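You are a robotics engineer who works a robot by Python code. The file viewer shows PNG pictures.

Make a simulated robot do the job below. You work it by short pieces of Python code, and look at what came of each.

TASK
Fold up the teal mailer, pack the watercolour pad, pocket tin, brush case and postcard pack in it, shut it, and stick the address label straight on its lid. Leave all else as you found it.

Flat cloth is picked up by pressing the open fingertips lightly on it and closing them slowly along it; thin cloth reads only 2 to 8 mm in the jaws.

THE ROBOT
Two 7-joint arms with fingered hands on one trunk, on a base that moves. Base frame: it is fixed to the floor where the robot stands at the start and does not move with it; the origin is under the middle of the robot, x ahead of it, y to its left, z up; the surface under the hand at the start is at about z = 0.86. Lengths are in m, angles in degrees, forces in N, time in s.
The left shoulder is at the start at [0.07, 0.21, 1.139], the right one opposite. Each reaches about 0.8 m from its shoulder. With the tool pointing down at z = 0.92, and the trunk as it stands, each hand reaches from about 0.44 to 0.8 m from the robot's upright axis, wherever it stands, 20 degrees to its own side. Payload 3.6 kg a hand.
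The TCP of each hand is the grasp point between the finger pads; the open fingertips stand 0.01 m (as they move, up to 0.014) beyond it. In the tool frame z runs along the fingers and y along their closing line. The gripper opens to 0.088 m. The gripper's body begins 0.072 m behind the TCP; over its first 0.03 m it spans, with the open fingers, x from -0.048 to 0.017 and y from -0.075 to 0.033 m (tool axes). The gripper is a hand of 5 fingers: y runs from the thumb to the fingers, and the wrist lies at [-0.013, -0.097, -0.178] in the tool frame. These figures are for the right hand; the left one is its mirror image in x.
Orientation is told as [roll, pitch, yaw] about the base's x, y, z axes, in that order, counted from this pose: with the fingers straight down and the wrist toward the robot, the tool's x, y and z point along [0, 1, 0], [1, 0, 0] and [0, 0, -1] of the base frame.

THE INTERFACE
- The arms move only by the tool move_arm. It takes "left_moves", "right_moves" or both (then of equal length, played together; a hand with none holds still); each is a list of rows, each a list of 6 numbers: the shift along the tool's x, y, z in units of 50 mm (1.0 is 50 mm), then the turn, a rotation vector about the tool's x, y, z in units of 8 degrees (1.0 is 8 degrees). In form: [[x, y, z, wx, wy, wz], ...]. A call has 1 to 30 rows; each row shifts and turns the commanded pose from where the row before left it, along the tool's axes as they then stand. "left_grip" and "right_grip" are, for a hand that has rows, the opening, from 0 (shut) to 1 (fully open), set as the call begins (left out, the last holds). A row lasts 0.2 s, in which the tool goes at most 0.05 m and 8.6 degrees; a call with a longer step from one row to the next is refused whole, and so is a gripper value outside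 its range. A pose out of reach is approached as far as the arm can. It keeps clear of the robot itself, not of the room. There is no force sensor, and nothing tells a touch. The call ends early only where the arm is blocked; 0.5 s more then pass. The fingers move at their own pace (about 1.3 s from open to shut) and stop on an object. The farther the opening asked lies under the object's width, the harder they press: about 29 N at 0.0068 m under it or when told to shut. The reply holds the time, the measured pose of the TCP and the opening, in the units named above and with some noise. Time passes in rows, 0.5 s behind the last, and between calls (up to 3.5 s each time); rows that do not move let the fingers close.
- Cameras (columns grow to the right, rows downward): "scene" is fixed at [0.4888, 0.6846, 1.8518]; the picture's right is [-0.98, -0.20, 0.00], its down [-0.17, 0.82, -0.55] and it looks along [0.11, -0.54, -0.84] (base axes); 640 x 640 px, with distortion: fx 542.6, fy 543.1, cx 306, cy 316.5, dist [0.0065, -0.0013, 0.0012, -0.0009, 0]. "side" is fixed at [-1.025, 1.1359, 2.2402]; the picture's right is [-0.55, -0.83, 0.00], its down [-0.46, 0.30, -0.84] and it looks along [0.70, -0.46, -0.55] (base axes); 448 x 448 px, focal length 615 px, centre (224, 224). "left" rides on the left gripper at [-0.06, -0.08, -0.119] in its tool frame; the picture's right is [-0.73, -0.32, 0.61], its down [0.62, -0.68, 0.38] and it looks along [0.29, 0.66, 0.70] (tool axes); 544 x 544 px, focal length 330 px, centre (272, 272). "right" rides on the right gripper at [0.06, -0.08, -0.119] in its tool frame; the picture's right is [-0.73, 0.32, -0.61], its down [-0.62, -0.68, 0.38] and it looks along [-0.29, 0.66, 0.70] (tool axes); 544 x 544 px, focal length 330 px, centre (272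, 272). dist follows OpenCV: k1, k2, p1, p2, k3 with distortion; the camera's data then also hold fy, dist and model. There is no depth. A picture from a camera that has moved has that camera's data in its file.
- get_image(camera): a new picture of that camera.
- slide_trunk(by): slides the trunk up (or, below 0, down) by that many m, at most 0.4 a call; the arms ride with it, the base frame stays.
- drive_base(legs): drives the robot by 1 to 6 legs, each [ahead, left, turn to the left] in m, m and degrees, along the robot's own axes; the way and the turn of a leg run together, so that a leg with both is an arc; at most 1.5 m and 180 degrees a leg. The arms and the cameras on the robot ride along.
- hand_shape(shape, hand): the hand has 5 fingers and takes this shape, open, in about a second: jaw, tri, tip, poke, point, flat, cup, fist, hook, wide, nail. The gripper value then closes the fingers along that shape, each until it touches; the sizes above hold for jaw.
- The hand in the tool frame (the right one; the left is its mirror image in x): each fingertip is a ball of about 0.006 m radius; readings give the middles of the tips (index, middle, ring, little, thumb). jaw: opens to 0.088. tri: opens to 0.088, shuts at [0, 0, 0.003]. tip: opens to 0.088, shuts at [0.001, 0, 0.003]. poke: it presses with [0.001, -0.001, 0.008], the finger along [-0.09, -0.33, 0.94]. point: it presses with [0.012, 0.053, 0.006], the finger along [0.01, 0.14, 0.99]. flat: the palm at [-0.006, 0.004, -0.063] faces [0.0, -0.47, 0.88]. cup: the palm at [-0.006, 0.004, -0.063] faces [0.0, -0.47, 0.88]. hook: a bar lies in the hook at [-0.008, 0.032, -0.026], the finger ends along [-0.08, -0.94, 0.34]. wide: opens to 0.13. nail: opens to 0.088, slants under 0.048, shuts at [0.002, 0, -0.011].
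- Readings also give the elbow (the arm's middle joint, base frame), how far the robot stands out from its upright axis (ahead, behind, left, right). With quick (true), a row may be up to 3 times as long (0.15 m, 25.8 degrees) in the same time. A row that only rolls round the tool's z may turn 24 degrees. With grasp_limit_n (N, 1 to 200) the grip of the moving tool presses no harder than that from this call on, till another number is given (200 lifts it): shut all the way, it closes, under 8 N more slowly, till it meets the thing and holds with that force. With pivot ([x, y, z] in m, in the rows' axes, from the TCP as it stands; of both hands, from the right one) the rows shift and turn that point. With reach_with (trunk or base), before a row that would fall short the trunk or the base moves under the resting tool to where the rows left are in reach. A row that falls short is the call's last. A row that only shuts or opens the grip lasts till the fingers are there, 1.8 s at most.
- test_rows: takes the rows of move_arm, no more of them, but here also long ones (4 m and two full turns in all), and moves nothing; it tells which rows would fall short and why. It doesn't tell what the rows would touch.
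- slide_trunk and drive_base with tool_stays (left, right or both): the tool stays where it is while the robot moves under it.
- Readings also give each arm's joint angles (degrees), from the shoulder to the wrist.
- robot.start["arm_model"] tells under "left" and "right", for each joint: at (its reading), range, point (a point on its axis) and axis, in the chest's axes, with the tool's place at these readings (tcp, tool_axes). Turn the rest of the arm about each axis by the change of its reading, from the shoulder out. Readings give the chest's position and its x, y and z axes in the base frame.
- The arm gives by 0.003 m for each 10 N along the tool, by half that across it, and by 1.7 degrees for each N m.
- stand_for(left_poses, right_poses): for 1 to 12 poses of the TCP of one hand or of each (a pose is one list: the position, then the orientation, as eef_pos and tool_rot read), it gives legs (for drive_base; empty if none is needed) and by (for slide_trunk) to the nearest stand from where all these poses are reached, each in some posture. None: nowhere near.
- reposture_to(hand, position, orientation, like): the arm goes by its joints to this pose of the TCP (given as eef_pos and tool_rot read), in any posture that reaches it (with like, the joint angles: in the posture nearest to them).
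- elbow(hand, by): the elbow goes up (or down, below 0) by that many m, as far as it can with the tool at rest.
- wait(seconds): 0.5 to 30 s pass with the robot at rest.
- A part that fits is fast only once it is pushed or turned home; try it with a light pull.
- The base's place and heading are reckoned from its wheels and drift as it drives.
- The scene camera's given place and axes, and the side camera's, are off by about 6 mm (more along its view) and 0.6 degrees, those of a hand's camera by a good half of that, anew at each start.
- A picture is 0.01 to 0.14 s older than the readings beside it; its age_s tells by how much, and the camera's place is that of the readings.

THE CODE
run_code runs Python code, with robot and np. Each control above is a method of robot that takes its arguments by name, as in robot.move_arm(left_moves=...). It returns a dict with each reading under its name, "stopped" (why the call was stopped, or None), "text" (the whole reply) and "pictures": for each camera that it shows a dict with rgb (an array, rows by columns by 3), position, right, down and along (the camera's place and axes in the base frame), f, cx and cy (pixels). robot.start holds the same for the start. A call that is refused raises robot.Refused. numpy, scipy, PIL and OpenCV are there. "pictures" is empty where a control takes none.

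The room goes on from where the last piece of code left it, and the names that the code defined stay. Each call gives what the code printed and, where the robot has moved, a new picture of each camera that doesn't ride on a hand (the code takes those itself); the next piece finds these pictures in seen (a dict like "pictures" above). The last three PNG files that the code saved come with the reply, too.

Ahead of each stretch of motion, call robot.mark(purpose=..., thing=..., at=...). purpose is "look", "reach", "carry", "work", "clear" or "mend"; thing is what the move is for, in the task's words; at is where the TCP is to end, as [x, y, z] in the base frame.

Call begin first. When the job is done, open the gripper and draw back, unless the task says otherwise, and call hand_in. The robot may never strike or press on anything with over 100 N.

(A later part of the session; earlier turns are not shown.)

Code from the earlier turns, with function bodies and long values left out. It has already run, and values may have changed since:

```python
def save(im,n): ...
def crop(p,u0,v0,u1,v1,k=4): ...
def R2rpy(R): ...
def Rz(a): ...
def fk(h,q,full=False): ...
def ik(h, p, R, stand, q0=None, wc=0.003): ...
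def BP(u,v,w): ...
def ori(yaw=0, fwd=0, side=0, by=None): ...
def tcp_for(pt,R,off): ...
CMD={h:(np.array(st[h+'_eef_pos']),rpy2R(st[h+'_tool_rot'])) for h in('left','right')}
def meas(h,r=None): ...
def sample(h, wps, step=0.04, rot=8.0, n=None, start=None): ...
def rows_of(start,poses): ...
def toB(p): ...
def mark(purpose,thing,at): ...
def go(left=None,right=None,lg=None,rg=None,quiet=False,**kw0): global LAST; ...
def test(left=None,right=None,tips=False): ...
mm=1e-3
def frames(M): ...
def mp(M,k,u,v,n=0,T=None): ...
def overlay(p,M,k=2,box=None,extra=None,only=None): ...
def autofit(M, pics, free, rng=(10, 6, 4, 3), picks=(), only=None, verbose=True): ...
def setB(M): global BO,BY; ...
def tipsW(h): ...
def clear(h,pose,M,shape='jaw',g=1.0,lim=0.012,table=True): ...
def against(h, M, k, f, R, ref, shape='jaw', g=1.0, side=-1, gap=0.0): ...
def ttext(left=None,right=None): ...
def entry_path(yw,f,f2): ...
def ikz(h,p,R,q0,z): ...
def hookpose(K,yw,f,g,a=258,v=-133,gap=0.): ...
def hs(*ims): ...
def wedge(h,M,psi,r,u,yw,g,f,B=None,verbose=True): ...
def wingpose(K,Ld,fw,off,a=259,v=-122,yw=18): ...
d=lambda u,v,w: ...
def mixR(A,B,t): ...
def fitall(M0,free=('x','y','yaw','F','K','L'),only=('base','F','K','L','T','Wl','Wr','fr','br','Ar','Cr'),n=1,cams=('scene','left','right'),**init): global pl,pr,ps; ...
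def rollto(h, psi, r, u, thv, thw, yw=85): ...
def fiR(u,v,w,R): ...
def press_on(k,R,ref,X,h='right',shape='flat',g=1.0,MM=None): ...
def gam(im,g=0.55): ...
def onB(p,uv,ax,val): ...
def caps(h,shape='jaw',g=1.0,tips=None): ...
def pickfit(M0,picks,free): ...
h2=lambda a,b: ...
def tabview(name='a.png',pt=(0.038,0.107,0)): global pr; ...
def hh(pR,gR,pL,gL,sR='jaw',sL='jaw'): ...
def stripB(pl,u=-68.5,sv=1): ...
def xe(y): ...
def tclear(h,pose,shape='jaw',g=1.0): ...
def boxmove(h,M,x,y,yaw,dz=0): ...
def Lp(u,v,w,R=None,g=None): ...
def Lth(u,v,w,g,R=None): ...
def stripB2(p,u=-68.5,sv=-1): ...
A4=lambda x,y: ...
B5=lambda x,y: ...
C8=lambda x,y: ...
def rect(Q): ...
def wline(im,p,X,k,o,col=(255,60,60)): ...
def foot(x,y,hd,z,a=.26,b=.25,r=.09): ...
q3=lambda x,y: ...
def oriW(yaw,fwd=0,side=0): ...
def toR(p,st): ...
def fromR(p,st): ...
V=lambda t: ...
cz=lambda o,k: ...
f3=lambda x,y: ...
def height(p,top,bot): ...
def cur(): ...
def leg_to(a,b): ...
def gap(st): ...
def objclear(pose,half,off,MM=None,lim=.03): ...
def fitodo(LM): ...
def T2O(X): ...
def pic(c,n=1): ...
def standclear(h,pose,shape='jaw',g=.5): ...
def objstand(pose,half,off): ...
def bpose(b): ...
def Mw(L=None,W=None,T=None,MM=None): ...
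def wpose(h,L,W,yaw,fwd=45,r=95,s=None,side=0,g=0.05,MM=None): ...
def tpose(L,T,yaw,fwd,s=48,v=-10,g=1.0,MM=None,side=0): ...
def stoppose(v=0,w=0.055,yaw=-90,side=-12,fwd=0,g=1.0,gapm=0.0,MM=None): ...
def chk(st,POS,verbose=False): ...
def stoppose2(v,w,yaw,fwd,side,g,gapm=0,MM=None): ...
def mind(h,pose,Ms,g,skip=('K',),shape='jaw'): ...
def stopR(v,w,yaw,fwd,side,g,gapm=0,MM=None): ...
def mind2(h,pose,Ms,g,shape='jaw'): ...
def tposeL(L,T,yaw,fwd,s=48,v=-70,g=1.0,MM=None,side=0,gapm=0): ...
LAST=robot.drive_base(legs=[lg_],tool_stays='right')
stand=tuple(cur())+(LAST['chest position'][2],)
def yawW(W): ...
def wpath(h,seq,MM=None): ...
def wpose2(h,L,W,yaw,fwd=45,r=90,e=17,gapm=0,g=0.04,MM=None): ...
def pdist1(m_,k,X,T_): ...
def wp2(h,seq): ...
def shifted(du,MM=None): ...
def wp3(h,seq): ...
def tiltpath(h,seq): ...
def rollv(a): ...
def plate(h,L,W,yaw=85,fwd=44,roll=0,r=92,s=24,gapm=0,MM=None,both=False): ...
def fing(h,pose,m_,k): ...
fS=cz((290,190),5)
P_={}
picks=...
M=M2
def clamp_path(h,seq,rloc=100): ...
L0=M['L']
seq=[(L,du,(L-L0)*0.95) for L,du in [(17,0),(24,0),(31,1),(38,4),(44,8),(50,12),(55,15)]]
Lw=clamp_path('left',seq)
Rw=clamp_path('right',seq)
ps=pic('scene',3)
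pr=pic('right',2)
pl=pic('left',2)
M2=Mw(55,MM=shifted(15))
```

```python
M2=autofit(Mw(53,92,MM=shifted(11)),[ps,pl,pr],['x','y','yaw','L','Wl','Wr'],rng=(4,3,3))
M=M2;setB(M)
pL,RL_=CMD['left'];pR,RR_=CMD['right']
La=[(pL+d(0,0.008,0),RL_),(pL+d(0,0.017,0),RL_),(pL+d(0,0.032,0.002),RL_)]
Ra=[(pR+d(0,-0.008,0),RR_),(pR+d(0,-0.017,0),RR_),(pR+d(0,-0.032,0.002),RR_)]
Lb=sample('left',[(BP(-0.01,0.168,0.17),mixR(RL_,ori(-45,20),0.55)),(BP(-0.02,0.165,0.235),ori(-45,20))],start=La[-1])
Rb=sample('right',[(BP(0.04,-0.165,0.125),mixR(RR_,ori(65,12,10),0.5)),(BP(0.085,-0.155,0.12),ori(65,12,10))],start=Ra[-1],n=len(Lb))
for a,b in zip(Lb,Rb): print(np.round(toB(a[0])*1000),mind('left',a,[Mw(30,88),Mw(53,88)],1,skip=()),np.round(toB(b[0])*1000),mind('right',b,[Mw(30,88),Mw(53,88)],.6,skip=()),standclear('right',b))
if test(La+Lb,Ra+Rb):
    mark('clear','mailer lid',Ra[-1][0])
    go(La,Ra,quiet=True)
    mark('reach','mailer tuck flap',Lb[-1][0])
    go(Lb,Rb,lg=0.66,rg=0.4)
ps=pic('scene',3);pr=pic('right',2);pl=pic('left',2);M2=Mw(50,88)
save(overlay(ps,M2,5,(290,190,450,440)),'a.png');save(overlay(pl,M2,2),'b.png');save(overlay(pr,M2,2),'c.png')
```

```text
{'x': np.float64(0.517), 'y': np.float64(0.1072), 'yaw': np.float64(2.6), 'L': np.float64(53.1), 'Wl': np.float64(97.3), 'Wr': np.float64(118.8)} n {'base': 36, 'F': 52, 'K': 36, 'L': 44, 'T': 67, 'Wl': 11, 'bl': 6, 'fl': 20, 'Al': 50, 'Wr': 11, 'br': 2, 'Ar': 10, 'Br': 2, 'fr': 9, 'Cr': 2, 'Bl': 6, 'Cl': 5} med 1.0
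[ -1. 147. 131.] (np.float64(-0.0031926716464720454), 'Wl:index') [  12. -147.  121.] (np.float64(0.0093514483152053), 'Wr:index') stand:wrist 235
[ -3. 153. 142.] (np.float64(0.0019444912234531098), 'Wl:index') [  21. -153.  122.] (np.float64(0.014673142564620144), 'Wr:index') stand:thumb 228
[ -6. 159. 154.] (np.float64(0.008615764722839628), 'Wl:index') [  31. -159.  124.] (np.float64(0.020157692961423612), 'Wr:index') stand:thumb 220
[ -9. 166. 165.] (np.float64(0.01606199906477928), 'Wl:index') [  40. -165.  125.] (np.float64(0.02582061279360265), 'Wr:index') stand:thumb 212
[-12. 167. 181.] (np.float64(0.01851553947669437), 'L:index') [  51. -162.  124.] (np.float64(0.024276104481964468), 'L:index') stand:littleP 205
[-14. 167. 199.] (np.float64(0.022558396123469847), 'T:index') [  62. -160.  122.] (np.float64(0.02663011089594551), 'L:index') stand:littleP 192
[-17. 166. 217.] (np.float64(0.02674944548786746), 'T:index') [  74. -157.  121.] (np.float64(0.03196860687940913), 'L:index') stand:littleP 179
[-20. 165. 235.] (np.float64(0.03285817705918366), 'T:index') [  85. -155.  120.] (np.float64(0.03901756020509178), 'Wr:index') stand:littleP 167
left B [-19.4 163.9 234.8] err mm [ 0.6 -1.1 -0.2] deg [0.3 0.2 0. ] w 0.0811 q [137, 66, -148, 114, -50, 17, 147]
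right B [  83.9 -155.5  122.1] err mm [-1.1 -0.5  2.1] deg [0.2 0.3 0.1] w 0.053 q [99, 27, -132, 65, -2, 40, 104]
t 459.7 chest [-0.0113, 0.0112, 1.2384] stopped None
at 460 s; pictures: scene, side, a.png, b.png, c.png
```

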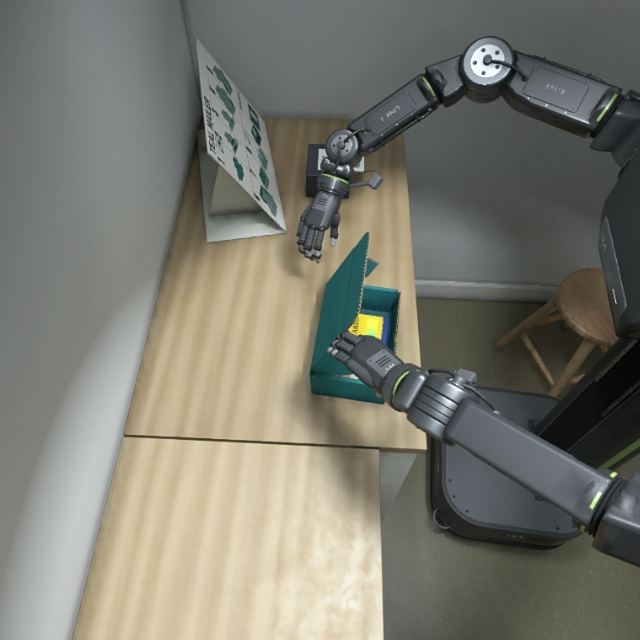

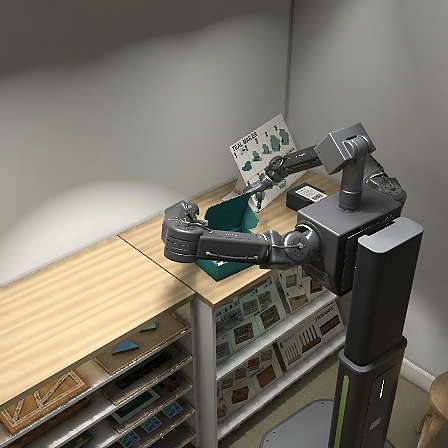

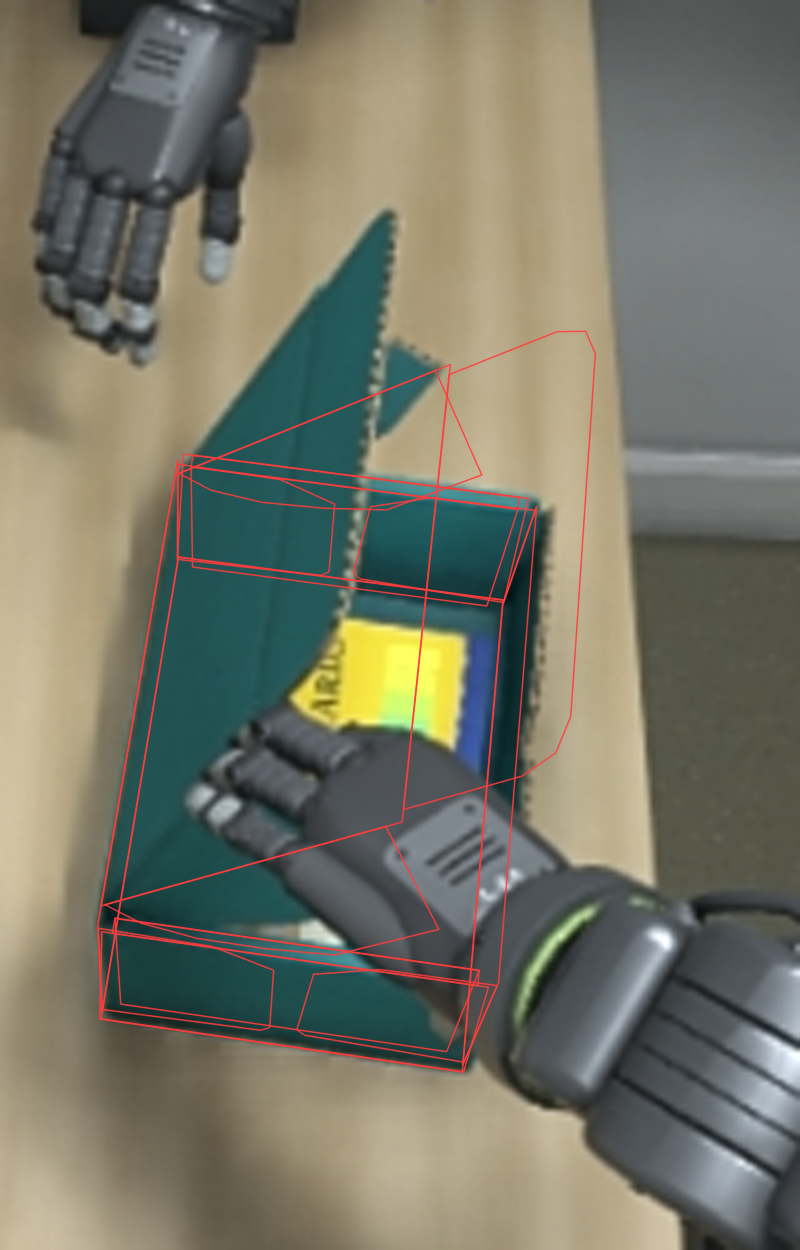

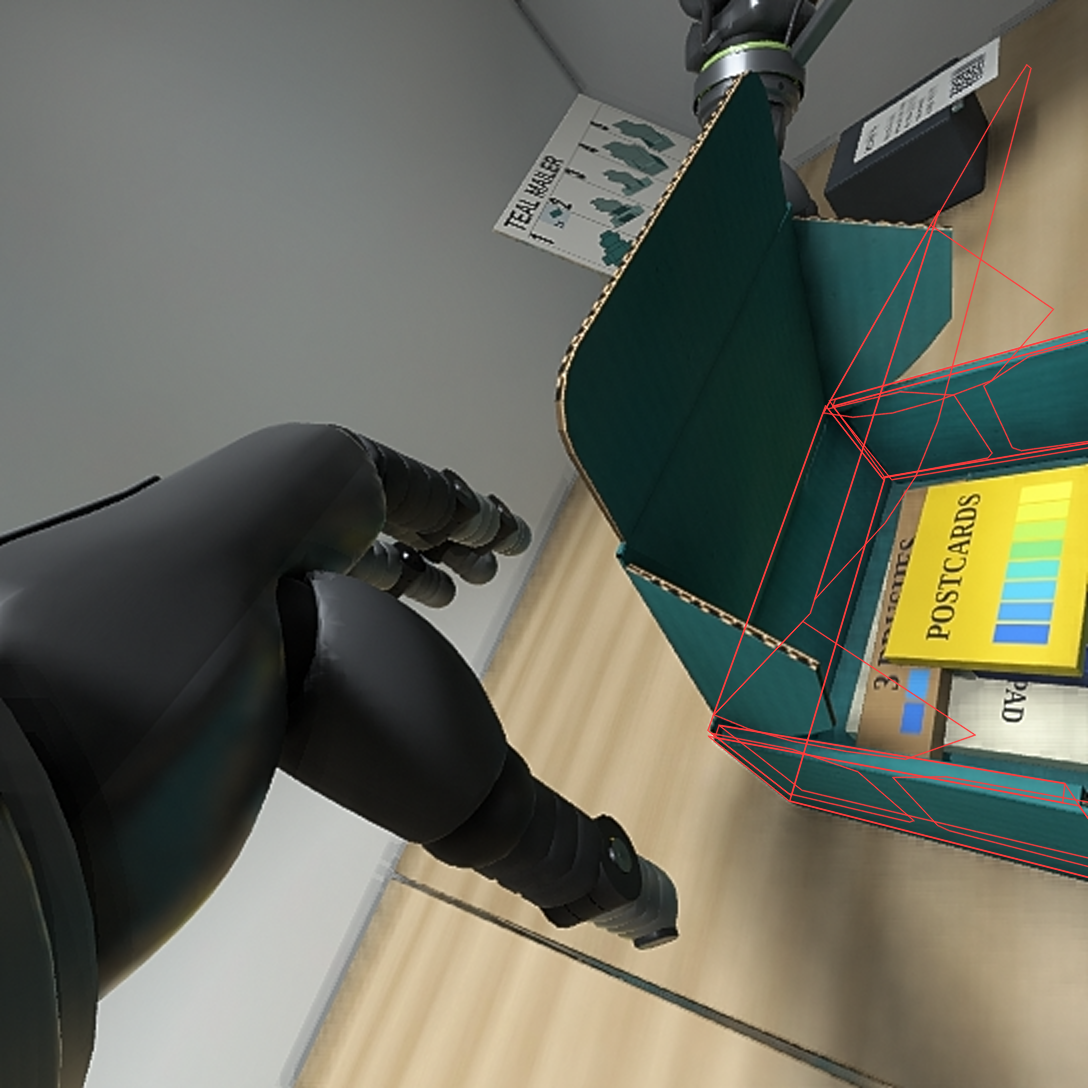

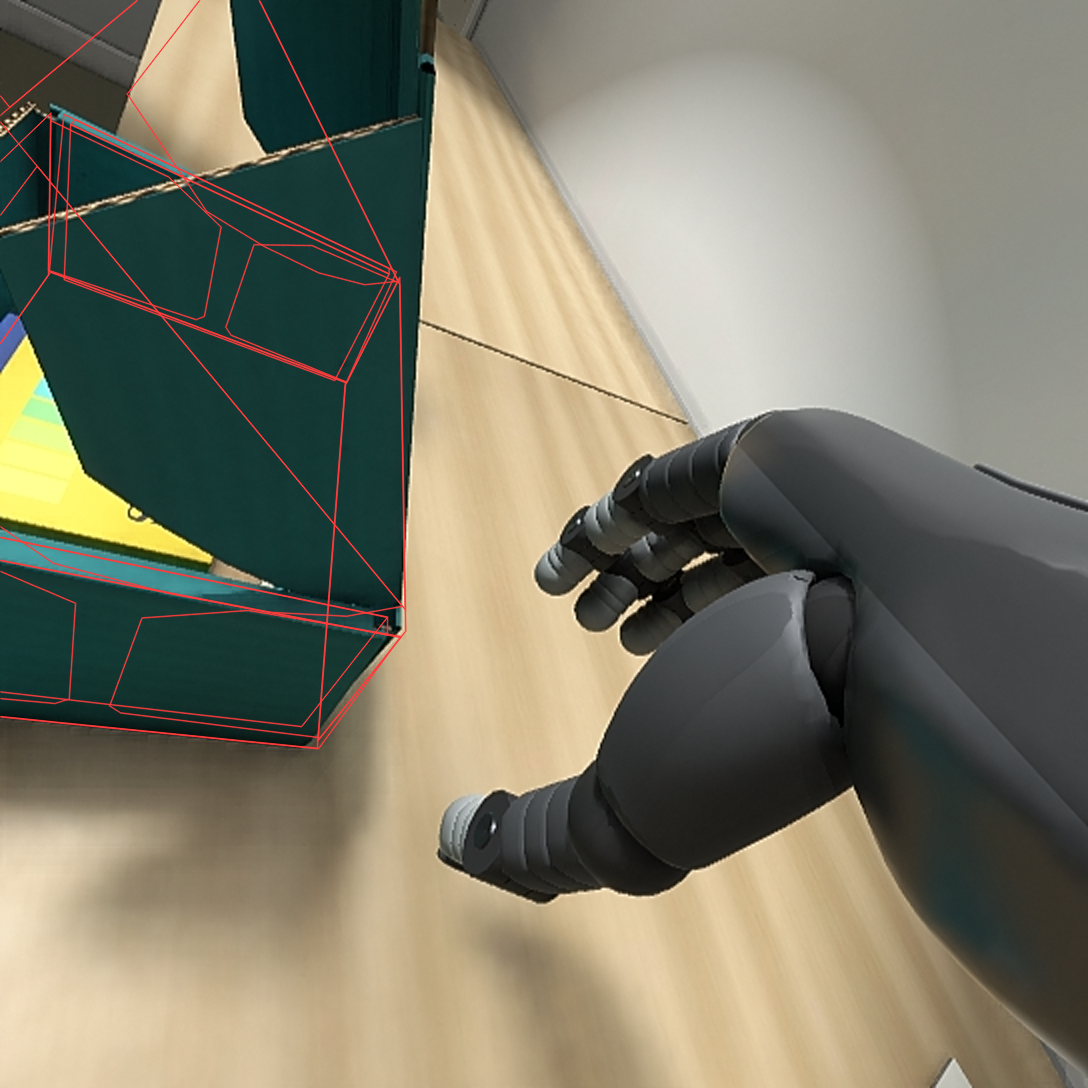

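```python
picks=[(pl,'Wr',(256,-168.5),h2(951,229)),(pl,'Wr',(208,-168.5),h2(951,320)),(pl,'Wl',(256,168.5),h2(817,666)),(pl,'L',(287,102.5),h2(620,550)),(pl,'L',(287,-102.5),h2(788,206)),(pl,'base',(72,113),h2(791,800)),
(pr,'Wr',(208,-168.5),h2(85,472)),(pr,'L',(287,-102.5),h2(428,64)),(pr,'base',(72,-113),h2(314,745)),
(ps,'base',(-72,113),fS(468,1072)),(ps,'F',(-147,-110.5),fS(550,511)),(ps,'Wr',(256,-168.5),fS(444,368))]
M2=pickfit(Mw(26,88),picks,['x','y','yaw','L','Wl','Wr'])
M2=autofit(M2,[ps,pl,pr],['x','y','yaw','L','Wl','Wr'],rng=(3,3))
M=M2;setB(M)
save(overlay(pl,M2,2),'b.png');save(crop(pr,100,260,220,340,8),'c.png')
for h in('left','right'): print(np.round((tipsW(h)-meas(h)[0])@meas(h)[1]*1000,1))
print(LAST['trunk travel left (down, up)'],LAST['left_elbow'])
```

```text
{'x': 0.5151, 'y': 0.1071, 'yaw': 2.6405, 'L': 22.8236, 'Wl': 80.9808, 'Wr': 82.4705} [-0.2 -0.4 -0.4 -2.2  0.6  0.3 -1.4  2.3 -0.9 -2.6  1.   0.3  0.9 -0.7
 -1.3  1.6 -1.1  0.6 -0.2 -0.3 -1.9 -1.  -0.6  0.5]
{'x': np.float64(0.5154), 'y': np.float64(0.1072), 'yaw': np.float64(2.6), 'L': np.float64(22.9), 'Wl': np.float64(79.5), 'Wr': np.float64(82.3)} n {'base': 51, 'F': 24, 'K': 39, 'L': 97, 'T': 58, 'Wl': 36, 'bl': 6, 'Al': 66, 'Wr': 85, 'br': 2, 'fr': 6, 'Ar': 45, 'Br': 28, 'Cr': 37, 'Bl': 15, 'Cl': 12, 'fl': 1} med 0.5
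[[ -5.2  47.7   3.2]
 [  8.3  48.9   3.4]
 [ 23.6  49.1   0.3]
 [ 35.7  47.7 -16.7]
 [  0.5 -50.2   0.7]]
[[  4.8  32.4   3.2]
 [-10.   30.8   4.3]
 [-23.1  31.9   0.7]
 [-36.6  34.5 -11.4]
 [ -0.2 -32.6   3.6]]
[-0.774, 0.166] [0.1362, 0.5077, 1.3208]
at 460 s; pictures: b.png, c.png
```

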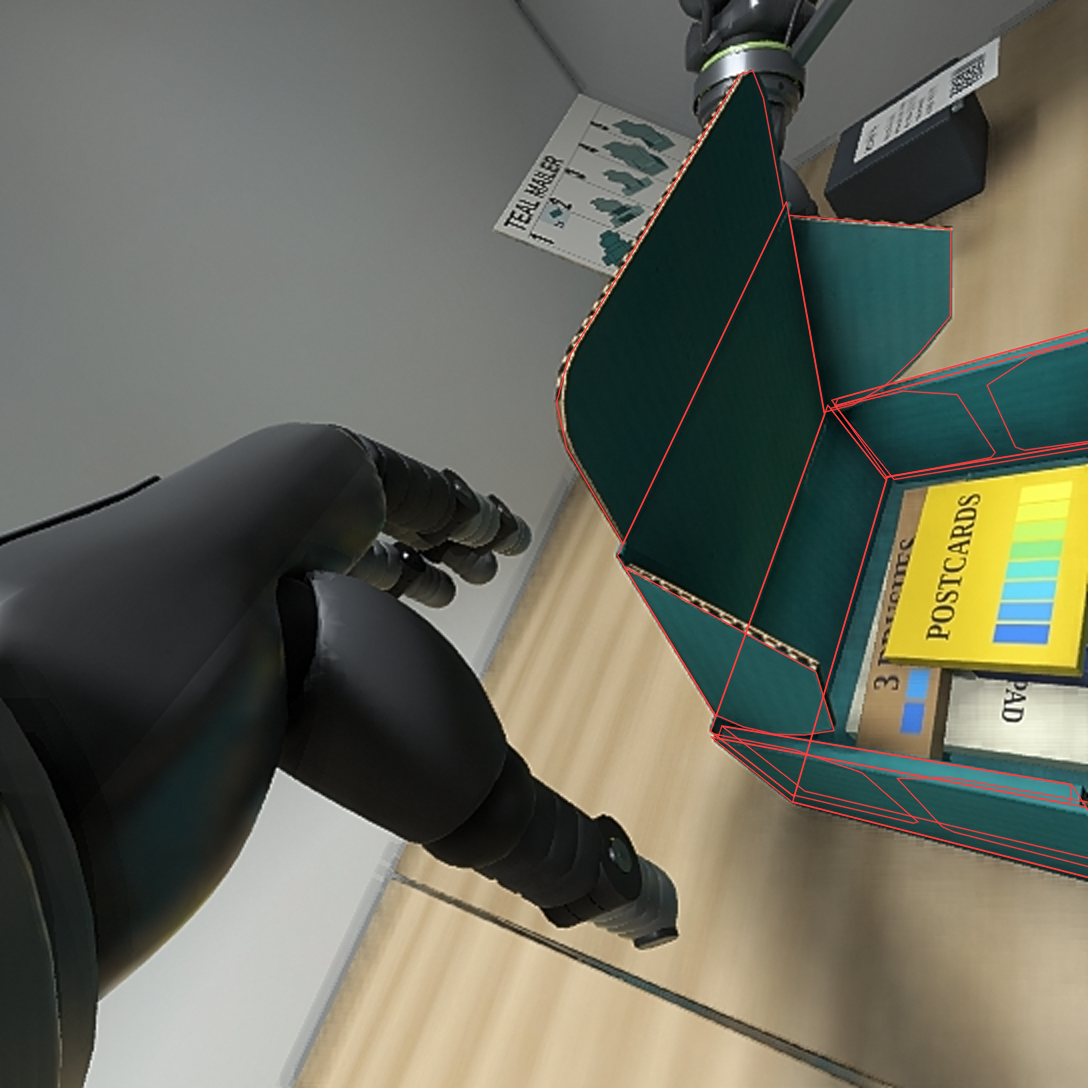

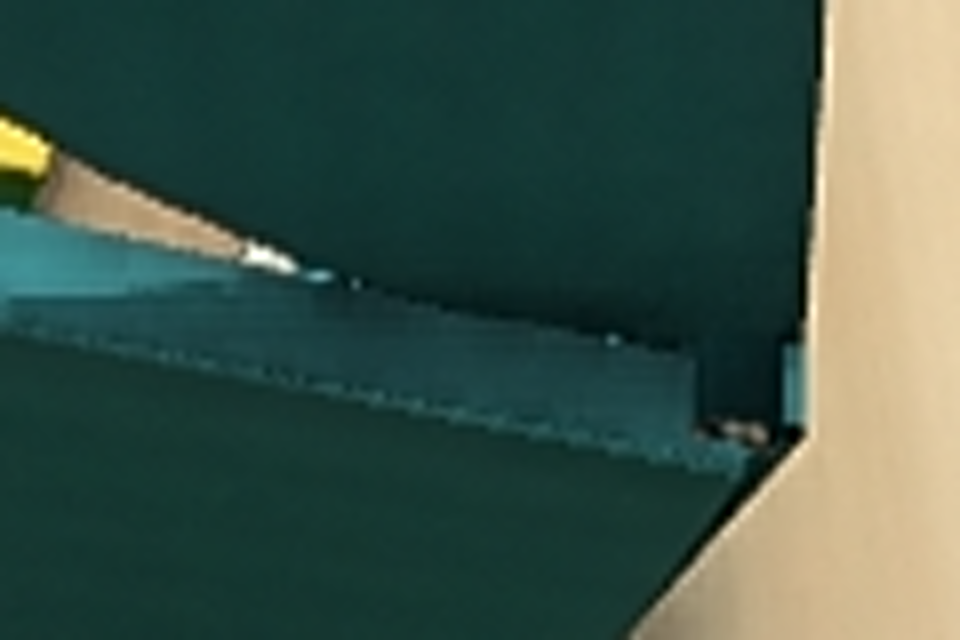

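```python
GT=0.28
def tuckpose(L,T,fwd,yaw=-12,v=-52,s0=44,gapm=0,MM=None,g=GT):
    m_=Mw(L,86,T,MM);th=L+2+T;s=s0-6*np.radians(th-fwd-20)
    return against('left',m_,'T',(287+s,v),ori(yaw,fwd,0),np.array([0.002,.006+.0435*g,.003]),'jaw',g,gap=gapm)
TS=[(23,0,8),(25,12,6),(29,20,4),(35,24,2),(42,27,2),(48,33,10),(52,44,24),(53,56,35),(53,68,43),(53,80,48),(53,92,52),(53,104,55),(54,113,57),(58,114,59),(63,111,60),(68,107,60)]
TP=[]
for L,T,f in TS:
    p_=tuckpose(L,T,f);TP.append(p_);m_=Mw(L,86,T);N,X,r_=caps('left','jaw',GT);D=pdist1(m_,'T',X@p_[1].T+p_[0],frames(m_))-r_
    print(L,T,f,np.round(toB(p_[0])*1000),against.info,'thumb %.0f'%(D[N=='thumb'].min()*1000),clear('left',p_,m_,'jaw',GT,0.01))
stp=stopR(-62,52,62,5,12,0.6,gapm=0.002,MM=Mw(23,84));print(against.info,np.round(toB(stp[0])*1000),mind2('right',stp,[Mw(23,84),Mw(53,86,60)],.6),[hh(stp,.6,p_,GT) for p_ in TP[::3]])
hovT=(TP[0][0]+d(0.002,0,0.035),TP[0][1])
for z in(1.24,1.29,1.34,1.38):
    st=stand[:3]+(z,);o=[]
    for p_ in [hovT]+TP[::3]:
        r1=ik('left',p_[0],p_[1],st,[90,50,-110,110,30,-40,80]);o.append(round(r1[2]) if r1[1]<.002 else -round(r1[1]*1000))
    r1=ik('right',stp[0],stp[1],st,LAST['right_joint angles']);r2=ik('right',stp[0],stp[1],st,[63,19,-73,52,104,-53,-44]);print(z,o,round(r1[1]*1000),round(r1[2]),np.round(r1[0]),round(r2[1]*1000),round(r2[2]))
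```

```text
23 0 8 [ 32. -50. 263.] (np.str_('thumb'), [355.0, -46.0, -8.0]) thumb -0 T:thumb -0
25 12 6 [  9. -50. 261.] (np.str_('thumb'), [348.0, -46.0, -7.0]) thumb -0 T:thumb -0
29 20 4 [-15. -50. 253.] (np.str_('thumb'), [354.0, -46.0, -7.0]) thumb -0 T:thumb -0
35 24 2 [-39. -50. 238.] (np.str_('thumb'), [357.0, -46.0, -6.0]) thumb -0 T:thumb -0
42 27 2 [-62. -50. 217.] (np.str_('thumb'), [359.0, -46.0, -4.0]) thumb -0 T:thumb -0
48 33 10 [-79. -50. 194.] (np.str_('thumb'), [360.0, -46.0, -4.0]) thumb -0 T:thumb -0
52 44 24 [-90. -50. 172.] (np.str_('thumb'), [360.0, -47.0, -4.0]) thumb -0 T:thumb -0
53 56 35 [-92. -51. 157.] (np.str_('thumb'), [360.0, -48.0, -4.0]) thumb -0 T:thumb -0
53 68 43 [-88. -51. 143.] (np.str_('thumb'), [361.0, -48.0, -3.0]) thumb -0 T:thumb -0
53 80 48 [-82. -51. 132.] (np.str_('middle'), [323.0, -45.0, -7.0]) thumb 1 T:middle -0
53 92 52 [-76. -51. 125.] (np.str_('middle'), [322.0, -45.0, -7.0]) thumb 4 T:middle -0
53 104 55 [-70. -51. 120.] (np.str_('middle'), [321.0, -45.0, -7.0]) thumb 9 T:middle -0
54 113 57 [-66. -51. 115.] (np.str_('ring'), [319.0, -31.0, -7.0]) thumb 13 T:ring -0
58 114 59 [-68. -51. 106.] (np.str_('ring'), [319.0, -31.0, -7.0]) thumb 15 F:thumb 7, T:ring -0
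63 111 60 [-73. -52.  95.] (np.str_('ring'), [319.0, -31.0, -7.0]) thumb 16 F:thumb -2, T:ring -0
68 107 60 [-78. -52.  84.] (np.str_('ring'), [319.0, -31.0, -7.0]) thumb 16 F:thumb 2, T:ring -0
(np.str_('index'), [125.0, -62.0, -9.0]) [ 73. -93.  50.] (np.float64(0.0003448875336127489), 'Ar:thumb') ['wrist-index 109', 'cam-index 96', 'cam-index 101', 'cam-index 104', 'cam-index 102', 'cam-index 122']
1.24 [22, 22, 21, 4, 15, 24, 30] 0 37 [  78.   21. -101.   56.  -51.   42.  135.] 0 29
1.29 [22, 22, 20, 0, 23, 33, 39] 0 38 [ 69.  17. -94.  46. -54.  43. 129.] 0 29
1.34 [22, 22, 19, 17, 32, 40, 34] 0 27 [ 62.   9. -86.  29. -56.  47. 118.] 0 27
1.38 [22, 21, 18, 19, 40, 36, 29] 12 10 [ 60.   0. -90.  12. -44.  48. 104.] 12 10
at 460 s; pictures: none, as the robot has not moved
```

```python
def tuckpose(L,T,fwd,yaw=-10,v=-52,s0=44,gapm=0,MM=None,g=GT):
    m_=Mw(L,86,T,MM);th=L+2+T;s=s0-6*np.radians(th-fwd-20);T_=frames(m_);R=ori(yaw,fwd,0)
    n=-T_['T'][0][:,2];N,X,r_=caps('left','jaw',g);f=~np.isin(N,['thumb','thenar'])
    p=tcp_for(mp(m_,'T',287+s,v,T=T_),R,np.array([0.002,.006+.0435*g,.003]))
    for t in np.arange(0.03,-0.01,-0.0003):
        D=pdist1(m_,'T',X@R.T+p+n*t,T_)-r_
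        if D[f].min()<=gapm: break
    i=np.where(f)[0][D[f].argmin()];Y=((X@R.T+p+n*t)-T_['T'][1])@T_['T'][0]*1000
    j=np.where(N=='thumb')[0][-1];tuckpose.info=(str(N[i]),np.round(Y[i]).tolist(),'thumb %.0f'%(D[~f].min()*1000),np.round(Y[j]).tolist())
    return (p+n*t,R)
TS=[(23,0,5),(25,12,4),(29,20,3),(35,24,3),(42,27,4),(48,33,12),(52,44,25),(53,56,36),(53,68,44),(53,80,49),(53,92,52),(53,104,55),(54,113,57),(58,114,59),(63,111,60),(68,107,60)]
TP=[]
for L,T,f in TS:
    p_=tuckpose(L,T,f);TP.append(p_);m_=Mw(L,86,T)
    print(L,T,f,np.round(toB(p_[0])*1000),tuckpose.info,clear('left',p_,m_,'jaw',GT,0.01))
hovT=(TP[0][0]+d(0.002,0,0.035),TP[0][1])
for z in(1.24,1.29,1.33):
    st=stand[:3]+(z,);o=[]
    for p_ in [hovT]+TP:
        r1=ik('left',p_[0],p_[1],st,[90,50,-110,110,30,-40,80]);o.append(round(r1[2]) if r1[1]<.002 else -round(r1[1]*1000))
    print(z,o)
```

```text
23 0 5 [ -3. -51. 250.] ('index', [332.0, -59.0, -7.0], 'thumb 20', [342.0, -48.0, 27.0]) T:index -0
25 12 4 [-17. -51. 244.] ('index', [330.0, -59.0, -7.0], 'thumb 14', [349.0, -48.0, 23.0]) T:index -0
29 20 3 [-32. -51. 234.] ('index', [329.0, -59.0, -7.0], 'thumb 9', [354.0, -48.0, 18.0]) T:index -0
35 24 3 [-50. -51. 221.] ('index', [328.0, -59.0, -7.0], 'thumb 5', [357.0, -48.0, 14.0]) T:index -0
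42 27 4 [-67. -51. 205.] ('index', [327.0, -59.0, -7.0], 'thumb 3', [359.0, -48.0, 9.0]) T:index -0
48 33 12 [-81. -51. 185.] ('index', [327.0, -59.0, -7.0], 'thumb 2', [360.0, -48.0, 7.0]) T:index -0
52 44 25 [-90. -51. 163.] ('middle', [324.0, -45.0, -7.0], 'thumb 1', [360.0, -48.0, 6.0]) T:middle -0
53 56 36 [-90. -51. 150.] ('middle', [324.0, -45.0, -7.0], 'thumb 0', [361.0, -49.0, 4.0]) T:middle -0
53 68 44 [-86. -51. 140.] ('middle', [324.0, -45.0, -7.0], 'thumb -0', [361.0, -49.0, 2.0]) T:thumb -0
53 80 49 [-82. -52. 132.] ('middle', [323.0, -45.0, -7.0], 'thumb 0', [361.0, -50.0, -3.0]) T:middle -0
53 92 52 [-76. -52. 125.] ('middle', [322.0, -45.0, -7.0], 'thumb 4', [360.0, -50.0, -9.0]) T:middle -0
53 104 55 [-70. -52. 120.] ('middle', [322.0, -45.0, -7.0], 'thumb 9', [359.0, -50.0, -15.0]) T:middle -0
54 113 57 [-66. -52. 115.] ('middle', [321.0, -45.0, -7.0], 'thumb 13', [357.0, -50.0, -21.0]) T:middle -0
58 114 59 [-68. -52. 106.] ('middle', [321.0, -45.0, -7.0], 'thumb 15', [356.0, -51.0, -22.0]) F:thumb 7, T:middle -0
63 111 60 [-73. -52.  95.] ('middle', [321.0, -45.0, -7.0], 'thumb 16', [355.0, -51.0, -23.0]) F:thumb -2, T:middle -0
68 107 60 [-78. -52.  84.] ('middle', [321.0, -45.0, -7.0], 'thumb 16', [355.0, -51.0, -24.0]) F:thumb 2, T:middle -0
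1.24 [21, 21, 21, 20, 20, 19, 14, 2, 10, 13, 16, 19, 22, 25, 27, 29, 31]
1.29 [21, 20, 20, 20, 19, 17, 11, 0, 16, 20, 24, 28, 31, 34, 37, 39, 38]
1.33 [20, 20, 19, 19, 18, 16, 9, 18, 22, 27, 31, 35, 39, 40, 37, 35, 34]
at 460 s; pictures: none, as the robot has not moved
```

```python
TP=[tuckpose(L,T,f,v=-58) for L,T,f in TS]
pre=tuckpose(23,0,5,v=-58,gapm=0.006)
hovT=(pre[0]+d(0.004,0.012,0.034),pre[1])
La=sample('left',[(BP(-0.018,0.135,0.278),ori(-36,15)),(BP(-0.008,0.03,0.29),ori(-18,8)),hovT,(pre[0],pre[1],0.02)])
stp=stopR(-70,52,66,5,12,0.6,gapm=0.002,MM=Mw(23,84))
Ra=sample('right',[(stp[0]+d(0.022,-0.025,0.045),ori(66,7,12)),(stp[0]+d(0.012,-0.004,0.008),stp[1],0.025),(stp[0],stp[1],0.012)])
for b in Ra: print(np.round(toB(b[0])*1000),clear('right',b,M,'jaw',.6,0.015))
for i,b in enumerate(La): print(np.round(toB(b[0])*1000),clear('left',b,M,'jaw',max(GT,1-.2*i),0.015))
print(test(La+TP,Ra))
print(robot.test_rows(left_moves=rows_of(CMD['left'],La+TP))['text'][:1500])
```

```text
[  97. -126.   95.] 
[  91. -114.   74.] 
[  84. -105.   56.] K:index 11, L:index 12, Ar:thumb 13
[  75. -101.   50.] K:index 2, L:index 3, br:thumb 13, Ar:thumb 10
[-18. 143. 267.] 
[-16. 111. 281.] 
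[-12.  73. 285.] 
[ -8.  35. 289.] 
[ -1.  -3. 288.] 
[  6. -41. 286.] T:thumb 12
[  5. -50. 270.] T:thumb 6
[  3. -57. 252.] T:index 5
left hand would fall short: row 1, 2, 3, 4, 5, 6, 7, 8, 9, 10, 11, 12, 13, 14, 15, 16, 17, 18, 19, 20, 21, 22, 23, 24 (row 1: joint 3, 7 at its end (1 is at the shoulder); short by 0.011 m and 3.0 degrees; another posture of the arm reaches the last pose; with reach_with the robot looks for a place from which the rows are in reach)
False
left hand would fall short: row 1, 2, 3, 4, 5, 6, 7, 8, 9, 10, 11, 12, 13, 14, 15, 16, 17, 18, 19, 20, 21, 22, 23, 24 (row 1: joint 3, 7 at its end (1 is at the shoulder); short by 0.011 m and 3.0 degrees; another posture of the arm reaches the last pose; with reach_with the robot looks for a place from which the rows are in reach)
left fingertips at the last pose, as now bent (base frame): [[0.466, 0.037, 0.988], [0.468, 0.051, 0.989], [0.467, 0.065, 0.99], [0.455, 0.08, 0.997], [0.416, 0.048, 0.904]]
at 460 s; pictures: scene, side
```

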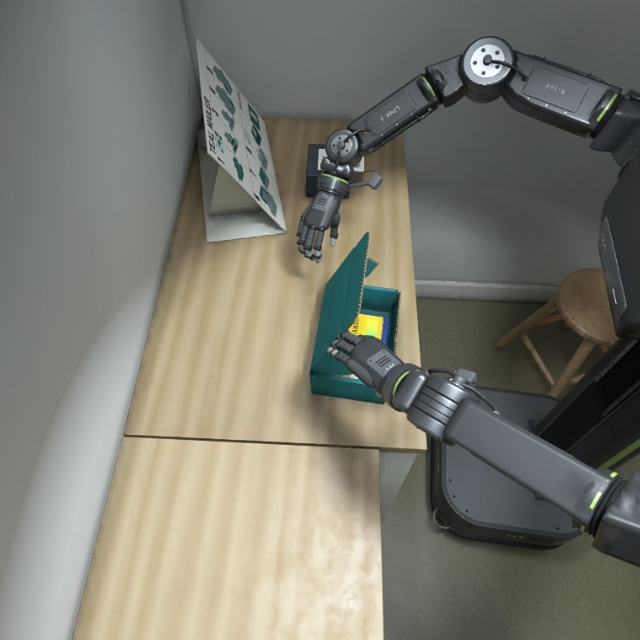

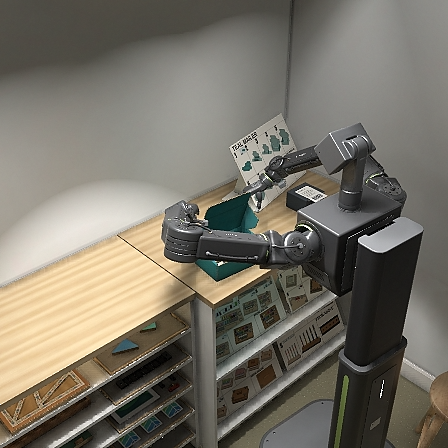

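```python
st=stand[:3]+(1.318,)
old=stand;stand=st
hov2=(BP(0.004,-0.035,0.305),ori(-12,6))
for q0 in([90,50,-110,110,30,-40,80],[110,55,-130,115,20,-40,110],[70,40,-80,110,60,-60,60]):
    r1=ik('left',hov2[0],hov2[1],st,q0);print(np.round(r1[0]),round(r1[1],4),round(r1[2]),np.round(r1[3]+[0,0,st[3]],2))
qh=ik('left',hov2[0],hov2[1],st,[90,50,-110,110,30,-40,80])[0]
def jp(h,qa,qb,g):
    o=np.array([stand[0],stand[1],stand[3]]);Rs=Rz(stand[2])
    for t in np.linspace(0,1,9):
        pp,RR=fk(h,np.array(qa)+(np.array(qb)-qa)*t);P=(Rs@pp+o,Rs@RR);print(np.round(toB(P[0])*1000),np.round(R2rpy(P[1])),mind(h,P,[M],g,skip=()))
jp('left',LAST['left_joint angles'],qh,1)
q=qh
for p_ in [pre]+TP:
    r1=ik('left',p_[0],p_[1],st,q);q=r1[0];print(np.round(q),round(r1[1],4),round(r1[2]))
stand=old
```

```text
[ 111.   28. -111.  110.   60.  -60.   81.] 0.0 21 [0.34 0.33 1.41]
[ 111.   28. -111.  110.   60.  -60.   81.] 0.0 21 [0.34 0.33 1.41]
[ 111.   28. -111.  110.   60.  -60.   81.] 0.0 21 [0.34 0.33 1.41]
[-24. 161. 319.] [  0. -20. -43.] (np.float64(0.07070967415624561), 'T:index')
[  2. 122. 352.] [ -1. -28. -41.] (np.float64(0.08640805477906774), 'T:thumb')
[ 27.  89. 380.] [ -2. -35. -37.] (np.float64(0.08266823789603693), 'T:thumb')
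[ 48.  62. 396.] [ -4. -39. -30.] (np.float64(0.09097390451519506), 'T:thumb')
[ 64.  40. 400.] [ -7. -39. -23.] (np.float64(0.09735446051925127), 'T:thumb')
[ 71.  21. 390.] [ -8. -35. -16.] (np.float64(0.09089923816808192), 'T:thumb')
[ 65.   2. 367.] [ -7. -28. -11.] (np.float64(0.07116013999455584), 'T:thumb')
[ 44. -17. 337.] [ -4. -18.  -9.] (np.float64(0.04521792846747905), 'T:thumb')
[  4. -35. 305.] [-0. -6. -9.] (np.float64(0.04737728504908808), 'T:thumb')
[ 105.   23. -113.  107.   53.  -61.   89.] 0.0 20
[ 105.   23. -114.  108.   53.  -61.   90.] 0.0 20
[ 106.   23. -115.  110.   53.  -61.   92.] 0.0 20
[ 106.   22. -117.  113.   52.  -62.   95.] 0.0 19
[ 106.   22. -118.  116.   49.  -63.  100.] 0.0 18
[ 105.   21. -121.  120.   44.  -65.  106.] 0.0001 16
[ 103.   18. -127.  125.   29.  -71.  119.] 0.0001 10
[ 108.   -1. -146.  126.   16.  -81.  149.] 0.0006 0
[ 104.    4. -147.  123.    5.  -81.  147.] 0.0448 0
[ -4.  15. -45. 119. -51. -45.  58.] 0.0 25
[ -3.  17. -48. 114. -63. -42.  71.] 0.0 30
[ -2.  18. -49. 111. -71. -41.  79.] 0.0 33
[ -0.  18. -50. 107. -78. -40.  88.] 0.0 37
[  1.  18. -51. 104. -83. -41.  94.] 0.0 40
[  1.  18. -53. 101. -90. -43. 101.] 0.0 38
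[  2.  19. -54.  99. -94. -45. 105.] 0.0 36
[  1.  19. -55.  97. -96. -46. 108.] 0.0 35
at 460 s; pictures: none, as the robot has not moved
```

```python
def track(h,poses,st,q0):
    q=np.array(q0,float);mg=[];jump=0
    for p_ in poses:
        r1=ik(h,p_[0],p_[1],st,q);jump=max(jump,np.abs(r1[0]-q).max() if mg else 0);q=r1[0];mg.append(round(r1[2]) if r1[1]<.002 else -round(r1[1]*1000))
    return mg,round(jump),np.round(q)
for yaw in(-10,-25,-35):
  for fmax in(57,45):
    TPx=[tuckpose(L,T,min(f,fmax) if f<=36 else 36+(f-36)*(fmax-36)/21,yaw=yaw,v=-58) for L,T,f in TS]
    for st in[stand[:3]+(1.24,),stand[:3]+(1.32,),(stand[0]-.045,)+stand[1:3]+(1.28,)]:
        print(yaw,fmax,np.round(st,2),*track('left',TPx,st,[105,23,-113,107,53,-61,89]))
```

```text
-10 57 [-0.02  0.01  3.9   1.24] [21, 21, 20, 20, 19, 14, 3, -23, -60, -84, -99, 23, 25, 28, 30, 31] 128 [ -2.  18. -49. 113. -81. -41.  86.]
-10 57 [-0.02  0.01  3.9   1.32] [20, 19, 19, 18, 16, 10, 0, -45, 26, 30, 34, 37, 40, 38, 36, 35] 107 [  2.  19. -55.  96. -96. -46. 109.]
-10 57 [-0.06  0.01  3.9   1.28] [22, 22, 21, 20, 19, 15, 3, -14, 26, 30, 33, 37, 39, 40, 40, 39] 105 [  7.  17. -52.  98. -86. -42.  99.]
-10 45 [-0.02  0.01  3.9   1.24] [21, 21, 20, 20, 19, 14, 3, -23, -40, -50, -54, -57, -59, 21, 22, 23] 110 [ -3.  15. -45. 121. -50. -45.  55.]
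-10 45 [-0.02  0.01  3.9   1.32] [20, 19, 19, 18, 16, 10, 0, -45, 24, 26, 28, 31, 32, 34, 35, 37] 106 [ -2.  17. -49. 107. -67. -41.  78.]
-10 45 [-0.06  0.01  3.9   1.28] [22, 22, 21, 20, 19, 15, 3, -14, -27, -33, 29, 31, 33, 34, 35, 36] 103 [  6.  16. -48. 108. -53. -42.  67.]
-25 57 [-0.02  0.01  3.9   1.24] [25, 25, 24, 23, 22, 14, 9, 9, 12, 15, 18, 21, 23, 26, 27, 29] 64 [ -1.  27. -46. 115. -79. -24.  94.]
-25 57 [-0.02  0.01  3.9   1.32] [25, 24, 24, 22, 21, 17, 16, 19, 24, 28, 31, 35, 38, 41, 41, 39] 65 [ 13.  31. -68.  99. -94. -42. 121.]
-25 57 [-0.06  0.01  3.9   1.28] [27, 26, 26, 25, 24, 22, 19, 22, 25, 28, 31, 35, 37, 40, 42, 43] 38 [ 14.  29. -58. 101. -87. -32. 114.]
-25 45 [-0.02  0.01  3.9   1.24] [25, 25, 24, 23, 22, 14, 9, 9, 11, 12, 14, 16, 17, 18, 19, 20] 64 [  4.  28. -47. 124. -34. -35.  54.]
-25 45 [-0.02  0.01  3.9   1.32] [25, 24, 24, 22, 21, 17, 16, 19, 22, 24, 26, 28, 30, 32, 33, 35] 65 [  1.  27. -49. 109. -58. -26.  77.]
-25 45 [-0.06  0.01  3.9   1.28] [27, 26, 26, 25, 24, 22, 19, 22, 24, 25, 27, 29, 31, 32, 33, 34] 38 [ 10.  27. -49. 110. -40. -29.  66.]
-35 57 [-0.02  0.01  3.9   1.24] [28, 27, 27, 26, 23, 15, 10, 10, 13, 16, 18, 22, 24, 26, 28, 29] 96 [ -7.  21. -31. 115.  49.   1. -35.]
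-35 57 [-0.02  0.01  3.9   1.32] [29, 28, 27, 26, 25, 20, 18, 20, 25, 29, 32, 36, 39, 42, 44, 46] 72 [  5.  31. -53.  98.  58.  25. -35.]
-35 57 [-0.06  0.01  3.9   1.28] [30, 29, 29, 28, 28, 27, 22, 23, 26, 30, 33, 36, 39, 41, 43, 45] 91 [  8.  27. -46.  99.  62.  15. -38.]
-35 45 [-0.02  0.01  3.9   1.24] [28, 27, 27, 26, 23, 15, 10, 10, 12, 13, 15, 16, 18, 19, 20, 21] 39 [  9.  36. -48. 123. -23. -26.  53.]
-35 45 [-0.02  0.01  3.9   1.32] [29, 28, 27, 26, 25, 20, 18, 20, 23, 25, 27, 29, 31, 32, 34, 35] 36 [  1.  29. -44. 109. -44. -12.  66.]
-35 45 [-0.06  0.01  3.9   1.28] [30, 29, 29, 28, 28, 27, 22, 23, 25, 27, 28, 30, 32, 33, 34, 35] 28 [ 12.  31. -48. 109. -26. -17.  56.]
at 460 s; pictures: none, as the robot has not moved
```

```python
for yaw in(-10,-20):
  for f0 in(25,33,42):
    TPx=[tuckpose(L,T,max(f,f0),yaw=yaw,v=-58) for L,T,f in TS];hv=(TPx[0][0]+d(-0.012,0.01,0.036),TPx[0][1])
    for st in[stand[:3]+(1.29,),stand[:3]+(1.34,)]:
        print(yaw,f0,st[3],*track('left',TPx[::-1]+[hv],st,[2,19,-55,96,-96,-46,109]))
```

```text
-10 25 1.29 [38, 39, 37, 34, 32, 28, 25, 21, 17, 12, 9, 6, 3, 1, 0, 0, -13] 18 [ 16. -23. -19. 124. -20. -81.  -5.]
-10 25 1.34 [33, 34, 36, 39, 40, 38, 34, 29, 24, 19, 17, 14, 11, 9, 8, 8, 1] 21 [ 16.  -8. -26. 122. -14. -80.  10.]
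-10 33 1.29 [38, 39, 37, 34, 32, 28, 25, 21, 17, 15, 14, 14, 13, 11, 10, 9, 3] 17 [ 19.  -8. -27. 126. -16. -78.  11.]
-10 33 1.34 [33, 34, 36, 39, 40, 38, 34, 29, 24, 22, 20, 20, 21, 19, 18, 17, 11] 19 [ 14.  -1. -30. 124. -16. -70.  18.]
-10 42 1.29 [38, 39, 37, 34, 32, 28, 25, 21, 19, 17, 16, 15, 16, 18, 20, 20, 14] 13 [ 17.   0. -32. 127. -19. -67.  21.]
-10 42 1.34 [33, 34, 36, 39, 40, 38, 34, 29, 27, 25, 23, 22, 22, 24, 25, 27, 21] 13 [ 13.   6. -35. 123. -22. -59.  29.]
-20 25 1.29 [39, 37, 35, 32, 30, 26, 23, 19, 15, 12, 8, 5, 8, 14, 16, 18, 19] 64 [  99.   37. -105.  124.   27.  -62.   90.]
-20 25 1.34 [35, 37, 40, 43, 39, 36, 32, 28, 23, 19, 18, 15, 12, 13, 16, 18, 17] 45 [  86.   37. -101.  122.   17.  -64.   87.]
-20 33 1.29 [39, 37, 35, 32, 30, 26, 23, 19, 15, 13, 12, 13, 14, 12, 12, 16, 15] 33 [ 89.  39. -99. 127.  12. -66.  89.]
-20 33 1.34 [35, 37, 40, 43, 39, 36, 32, 28, 23, 20, 19, 18, 19, 21, 21, 21, 15] 22 [ 44.  33. -60. 124.   2. -66.  56.]
-20 42 1.29 [39, 37, 35, 32, 30, 26, 23, 19, 17, 15, 14, 14, 15, 17, 19, 22, 16] 15 [ 26.  18. -37. 128.  -2. -63.  31.]
-20 42 1.34 [35, 37, 40, 43, 39, 36, 32, 28, 25, 23, 21, 20, 21, 22, 24, 27, 20] 15 [ 18.  18. -37. 124.  -7. -54.  31.]
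at 460 s; pictures: none, as the robot has not moved
```

```python
TS=[(23,0,36),(25,12,36),(29,20,36),(35,24,36),(42,27,36),(48,33,36),(52,44,36),(53,56,38),(53,68,44),(53,80,49),(53,92,52),(53,104,54),(54,113,55)]
TP=[]
for L,T,f in TS:
    p_=tuckpose(L,T,f,v=-58,s0=42);TP.append(p_);print(L,T,np.round(toB(p_[0])*1000),tuckpose.info,clear('left',p_,Mw(L,86,T),'jaw',GT,0.008))
pre=tuckpose(23,0,36,v=-58,s0=42,gapm=0.006)
hov2=(pre[0]+d(-0.012,0.03,0.06),ori(-12,38))
st=stand[:3]+(1.335,);old=stand;stand=st
r1=ik('left',hov2[0],hov2[1],st,[14,3,-32,124,-18,-66,22]);qh=r1[0];print(np.round(qh),r1[1:3],np.round(toB(hov2[0])*1000))
jp('left',LAST['left_joint angles'],qh,1)
stand=old
```

```text
23 0 [ -0. -57. 242.] ('index', [354.0, -64.0, -8.0], 'thumb 20', [323.0, -55.0, 27.0]) T:index -0
25 12 [-16. -57. 235.] ('index', [332.0, -65.0, -7.0], 'thumb 22', [331.0, -55.0, 29.0]) T:index -0
29 20 [-31. -57. 225.] ('index', [331.0, -65.0, -7.0], 'thumb 21', [337.0, -55.0, 28.0]) T:index -0
35 24 [-49. -57. 212.] ('index', [330.0, -65.0, -7.0], 'thumb 18', [342.0, -55.0, 27.0]) T:index -0
42 27 [-67. -57. 196.] ('index', [329.0, -65.0, -7.0], 'thumb 14', [347.0, -55.0, 24.0]) T:index -0
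48 33 [-80. -57. 177.] ('index', [328.0, -65.0, -7.0], 'thumb 9', [352.0, -55.0, 20.0]) T:index -0
52 44 [-87. -57. 160.] ('middle', [323.0, -51.0, -7.0], 'thumb 3', [356.0, -55.0, 12.0]) T:middle -0
53 56 [-88. -57. 150.] ('middle', [322.0, -51.0, -7.0], 'thumb -1', [358.0, -55.0, 5.0]) T:thumb -1
53 68 [-85. -57. 141.] ('middle', [322.0, -51.0, -7.0], 'thumb -2', [359.0, -55.0, 2.0]) T:thumb -2
53 80 [-80. -58. 133.] ('middle', [321.0, -51.0, -7.0], 'thumb -1', [359.0, -56.0, -3.0]) T:thumb -1
53 92 [-75. -58. 127.] ('middle', [320.0, -51.0, -7.0], 'thumb 3', [358.0, -56.0, -9.0]) T:middle -0
53 104 [-69. -58. 122.] ('middle', [319.0, -51.0, -7.0], 'thumb 9', [357.0, -56.0, -16.0]) T:middle -0
54 113 [-65. -58. 118.] ('middle', [319.0, -51.0, -7.0], 'thumb 14', [354.0, -56.0, -22.0]) T:middle -0
[ 17.   5. -29. 127. -10. -68.  19.] (np.float64(9.526088655079663e-05), np.float64(13.312455846553647)) [ -7. -27. 304.]
[-24. 161. 336.] [  0. -20. -43.] (np.float64(0.08640260164468733), 'T:index')
[-11.  70. 343.] [ 12. -27. -60.] (np.float64(0.06004062928124254), 'T:thumb')
[-17. -27. 353.] [ 23. -35. -75.] (np.float64(0.05416468146807723), 'T:thumb')
[ -35. -109.  374.] [ 34. -44. -86.] (np.float64(0.07213020370201917), 'T:thumb')
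[ -49. -162.  405.] [ 42. -54. -89.] (np.float64(0.11284830192868761), 'T:thumb')
[ -46. -174.  433.] [ 41. -63. -80.] (np.float64(0.14016055713914355), 'T:thumb')
[ -25. -148.  434.] [ 23. -65. -51.] (np.float64(0.1291643416329183), 'T:thumb')
[ -3. -94. 391.] [  5. -56. -23.] (np.float64(0.07902150671405589), 'T:thumb')
[ -7. -27. 304.] [ -0. -38.  -9.] (np.float64(0.03784321134245339), 'T:thumb')
at 460 s; pictures: none, as the robot has not moved
```

```python
stand=st
def dev(h,qa,qb):
    o=np.array([stand[0],stand[1],stand[3]]);Rs=Rz(stand[2]);P=np.array([Rs@fk(h,np.array(qa)+(np.array(qb)-qa)*t)[0]+o for t in np.linspace(0,1,13)])
    return round(np.linalg.norm(np.diff(P,axis=0),axis=1).sum()*1000),round(np.linalg.norm(P[-1]-P[0])*1000),np.round(np.array([toB(x) for x in P]).min(0)*1000)
qa=np.array(LAST['left_joint angles'],float)
for tgt in[(BP(-.015,.09,.31),ori(-30,35)),(BP(-.01,.02,.305),ori(-25,36)),(BP(-.01,-.02,.305),ori(-25,36)),(BP(-.01,-.02,.305),ori(-18,36))]:
    for z in(1.08,1.15,1.22,1.30):
        q=ikz('left',tgt[0],tgt[1],[50,35,-60,124,0,-55,60],z);pp,RR=fk('left',q)
        print(np.round(toB(tgt[0])*1000),z,np.round(q),dev('left',qa,q))
stand=old
```

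```text
[-15.  90. 310.] 1.08 [ 15.  28.  -6. 127.  43. -61.  -2.] (488, 76, array([-24., -70., 310.]))
[-15.  90. 310.] 1.15 [ 22.  49. -22. 127.  41. -46.  19.] (330, 76, array([-24.,  -9., 310.]))
[-15.  90. 310.] 1.22 [ 37.  62. -44. 127.  33. -36.  40.] (227, 76, array([-24.,  35., 310.]))
[-15.  90. 310.] 1.3 [ 74.  69. -87. 127.  15. -29.  69.] (142, 76, array([-24.,  73., 310.]))
[-10.  20. 305.] 1.08 [ 21.  25. -23. 128.  20. -61.  17.] (447, 145, array([-24., -98., 305.]))
[-10.  20. 305.] 1.15 [ 34.  43. -43. 128.  16. -54.  42.] (306, 145, array([-24., -38., 305.]))
[-10.  20. 305.] 1.22 [ 53.  52. -65. 128.  11. -50.  62.] (231, 145, array([-24.,  -0., 305.]))
[-10.  20. 305.] 1.3 [ 81.  55. -96. 128.   3. -48.  85.] (189, 145, array([-24.,  20., 305.]))
[-10. -20. 305.] 1.08 [ 24.  21. -31. 127.  13. -63.  22.] (435, 184, array([ -24., -114.,  305.]))
[-10. -20. 305.] 1.15 [ 40.  37. -50. 127.  10. -59.  47.] (309, 184, array([-24., -59., 305.]))
[-10. -20. 305.] 1.22 [ 58.  45. -72. 127.   7. -56.  66.] (251, 184, array([-24., -28., 305.]))
[-10. -20. 305.] 1.3 [ 82.  47. -98. 127.   3. -55.  87.] (223, 184, array([-24., -20., 305.]))
[-10. -20. 305.] 1.08 [ 25.  20. -35. 128.   2. -68.  30.] (442, 184, array([ -24., -118.,  305.]))
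[-10. -20. 305.] 1.15 [ 42.  35. -54. 128.   3. -67.  54.] (315, 184, array([-24., -61., 305.]))
[-10. -20. 305.] 1.22 [ 60.  42. -74. 128.   3. -66.  72.] (262, 184, array([-24., -30., 305.]))
[-10. -20. 305.] 1.3 [ 83.  43. -99. 128.   3. -66.  91.] (237, 184, array([-24., -20., 305.]))
at 460 s; pictures: none, as the robot has not moved
```

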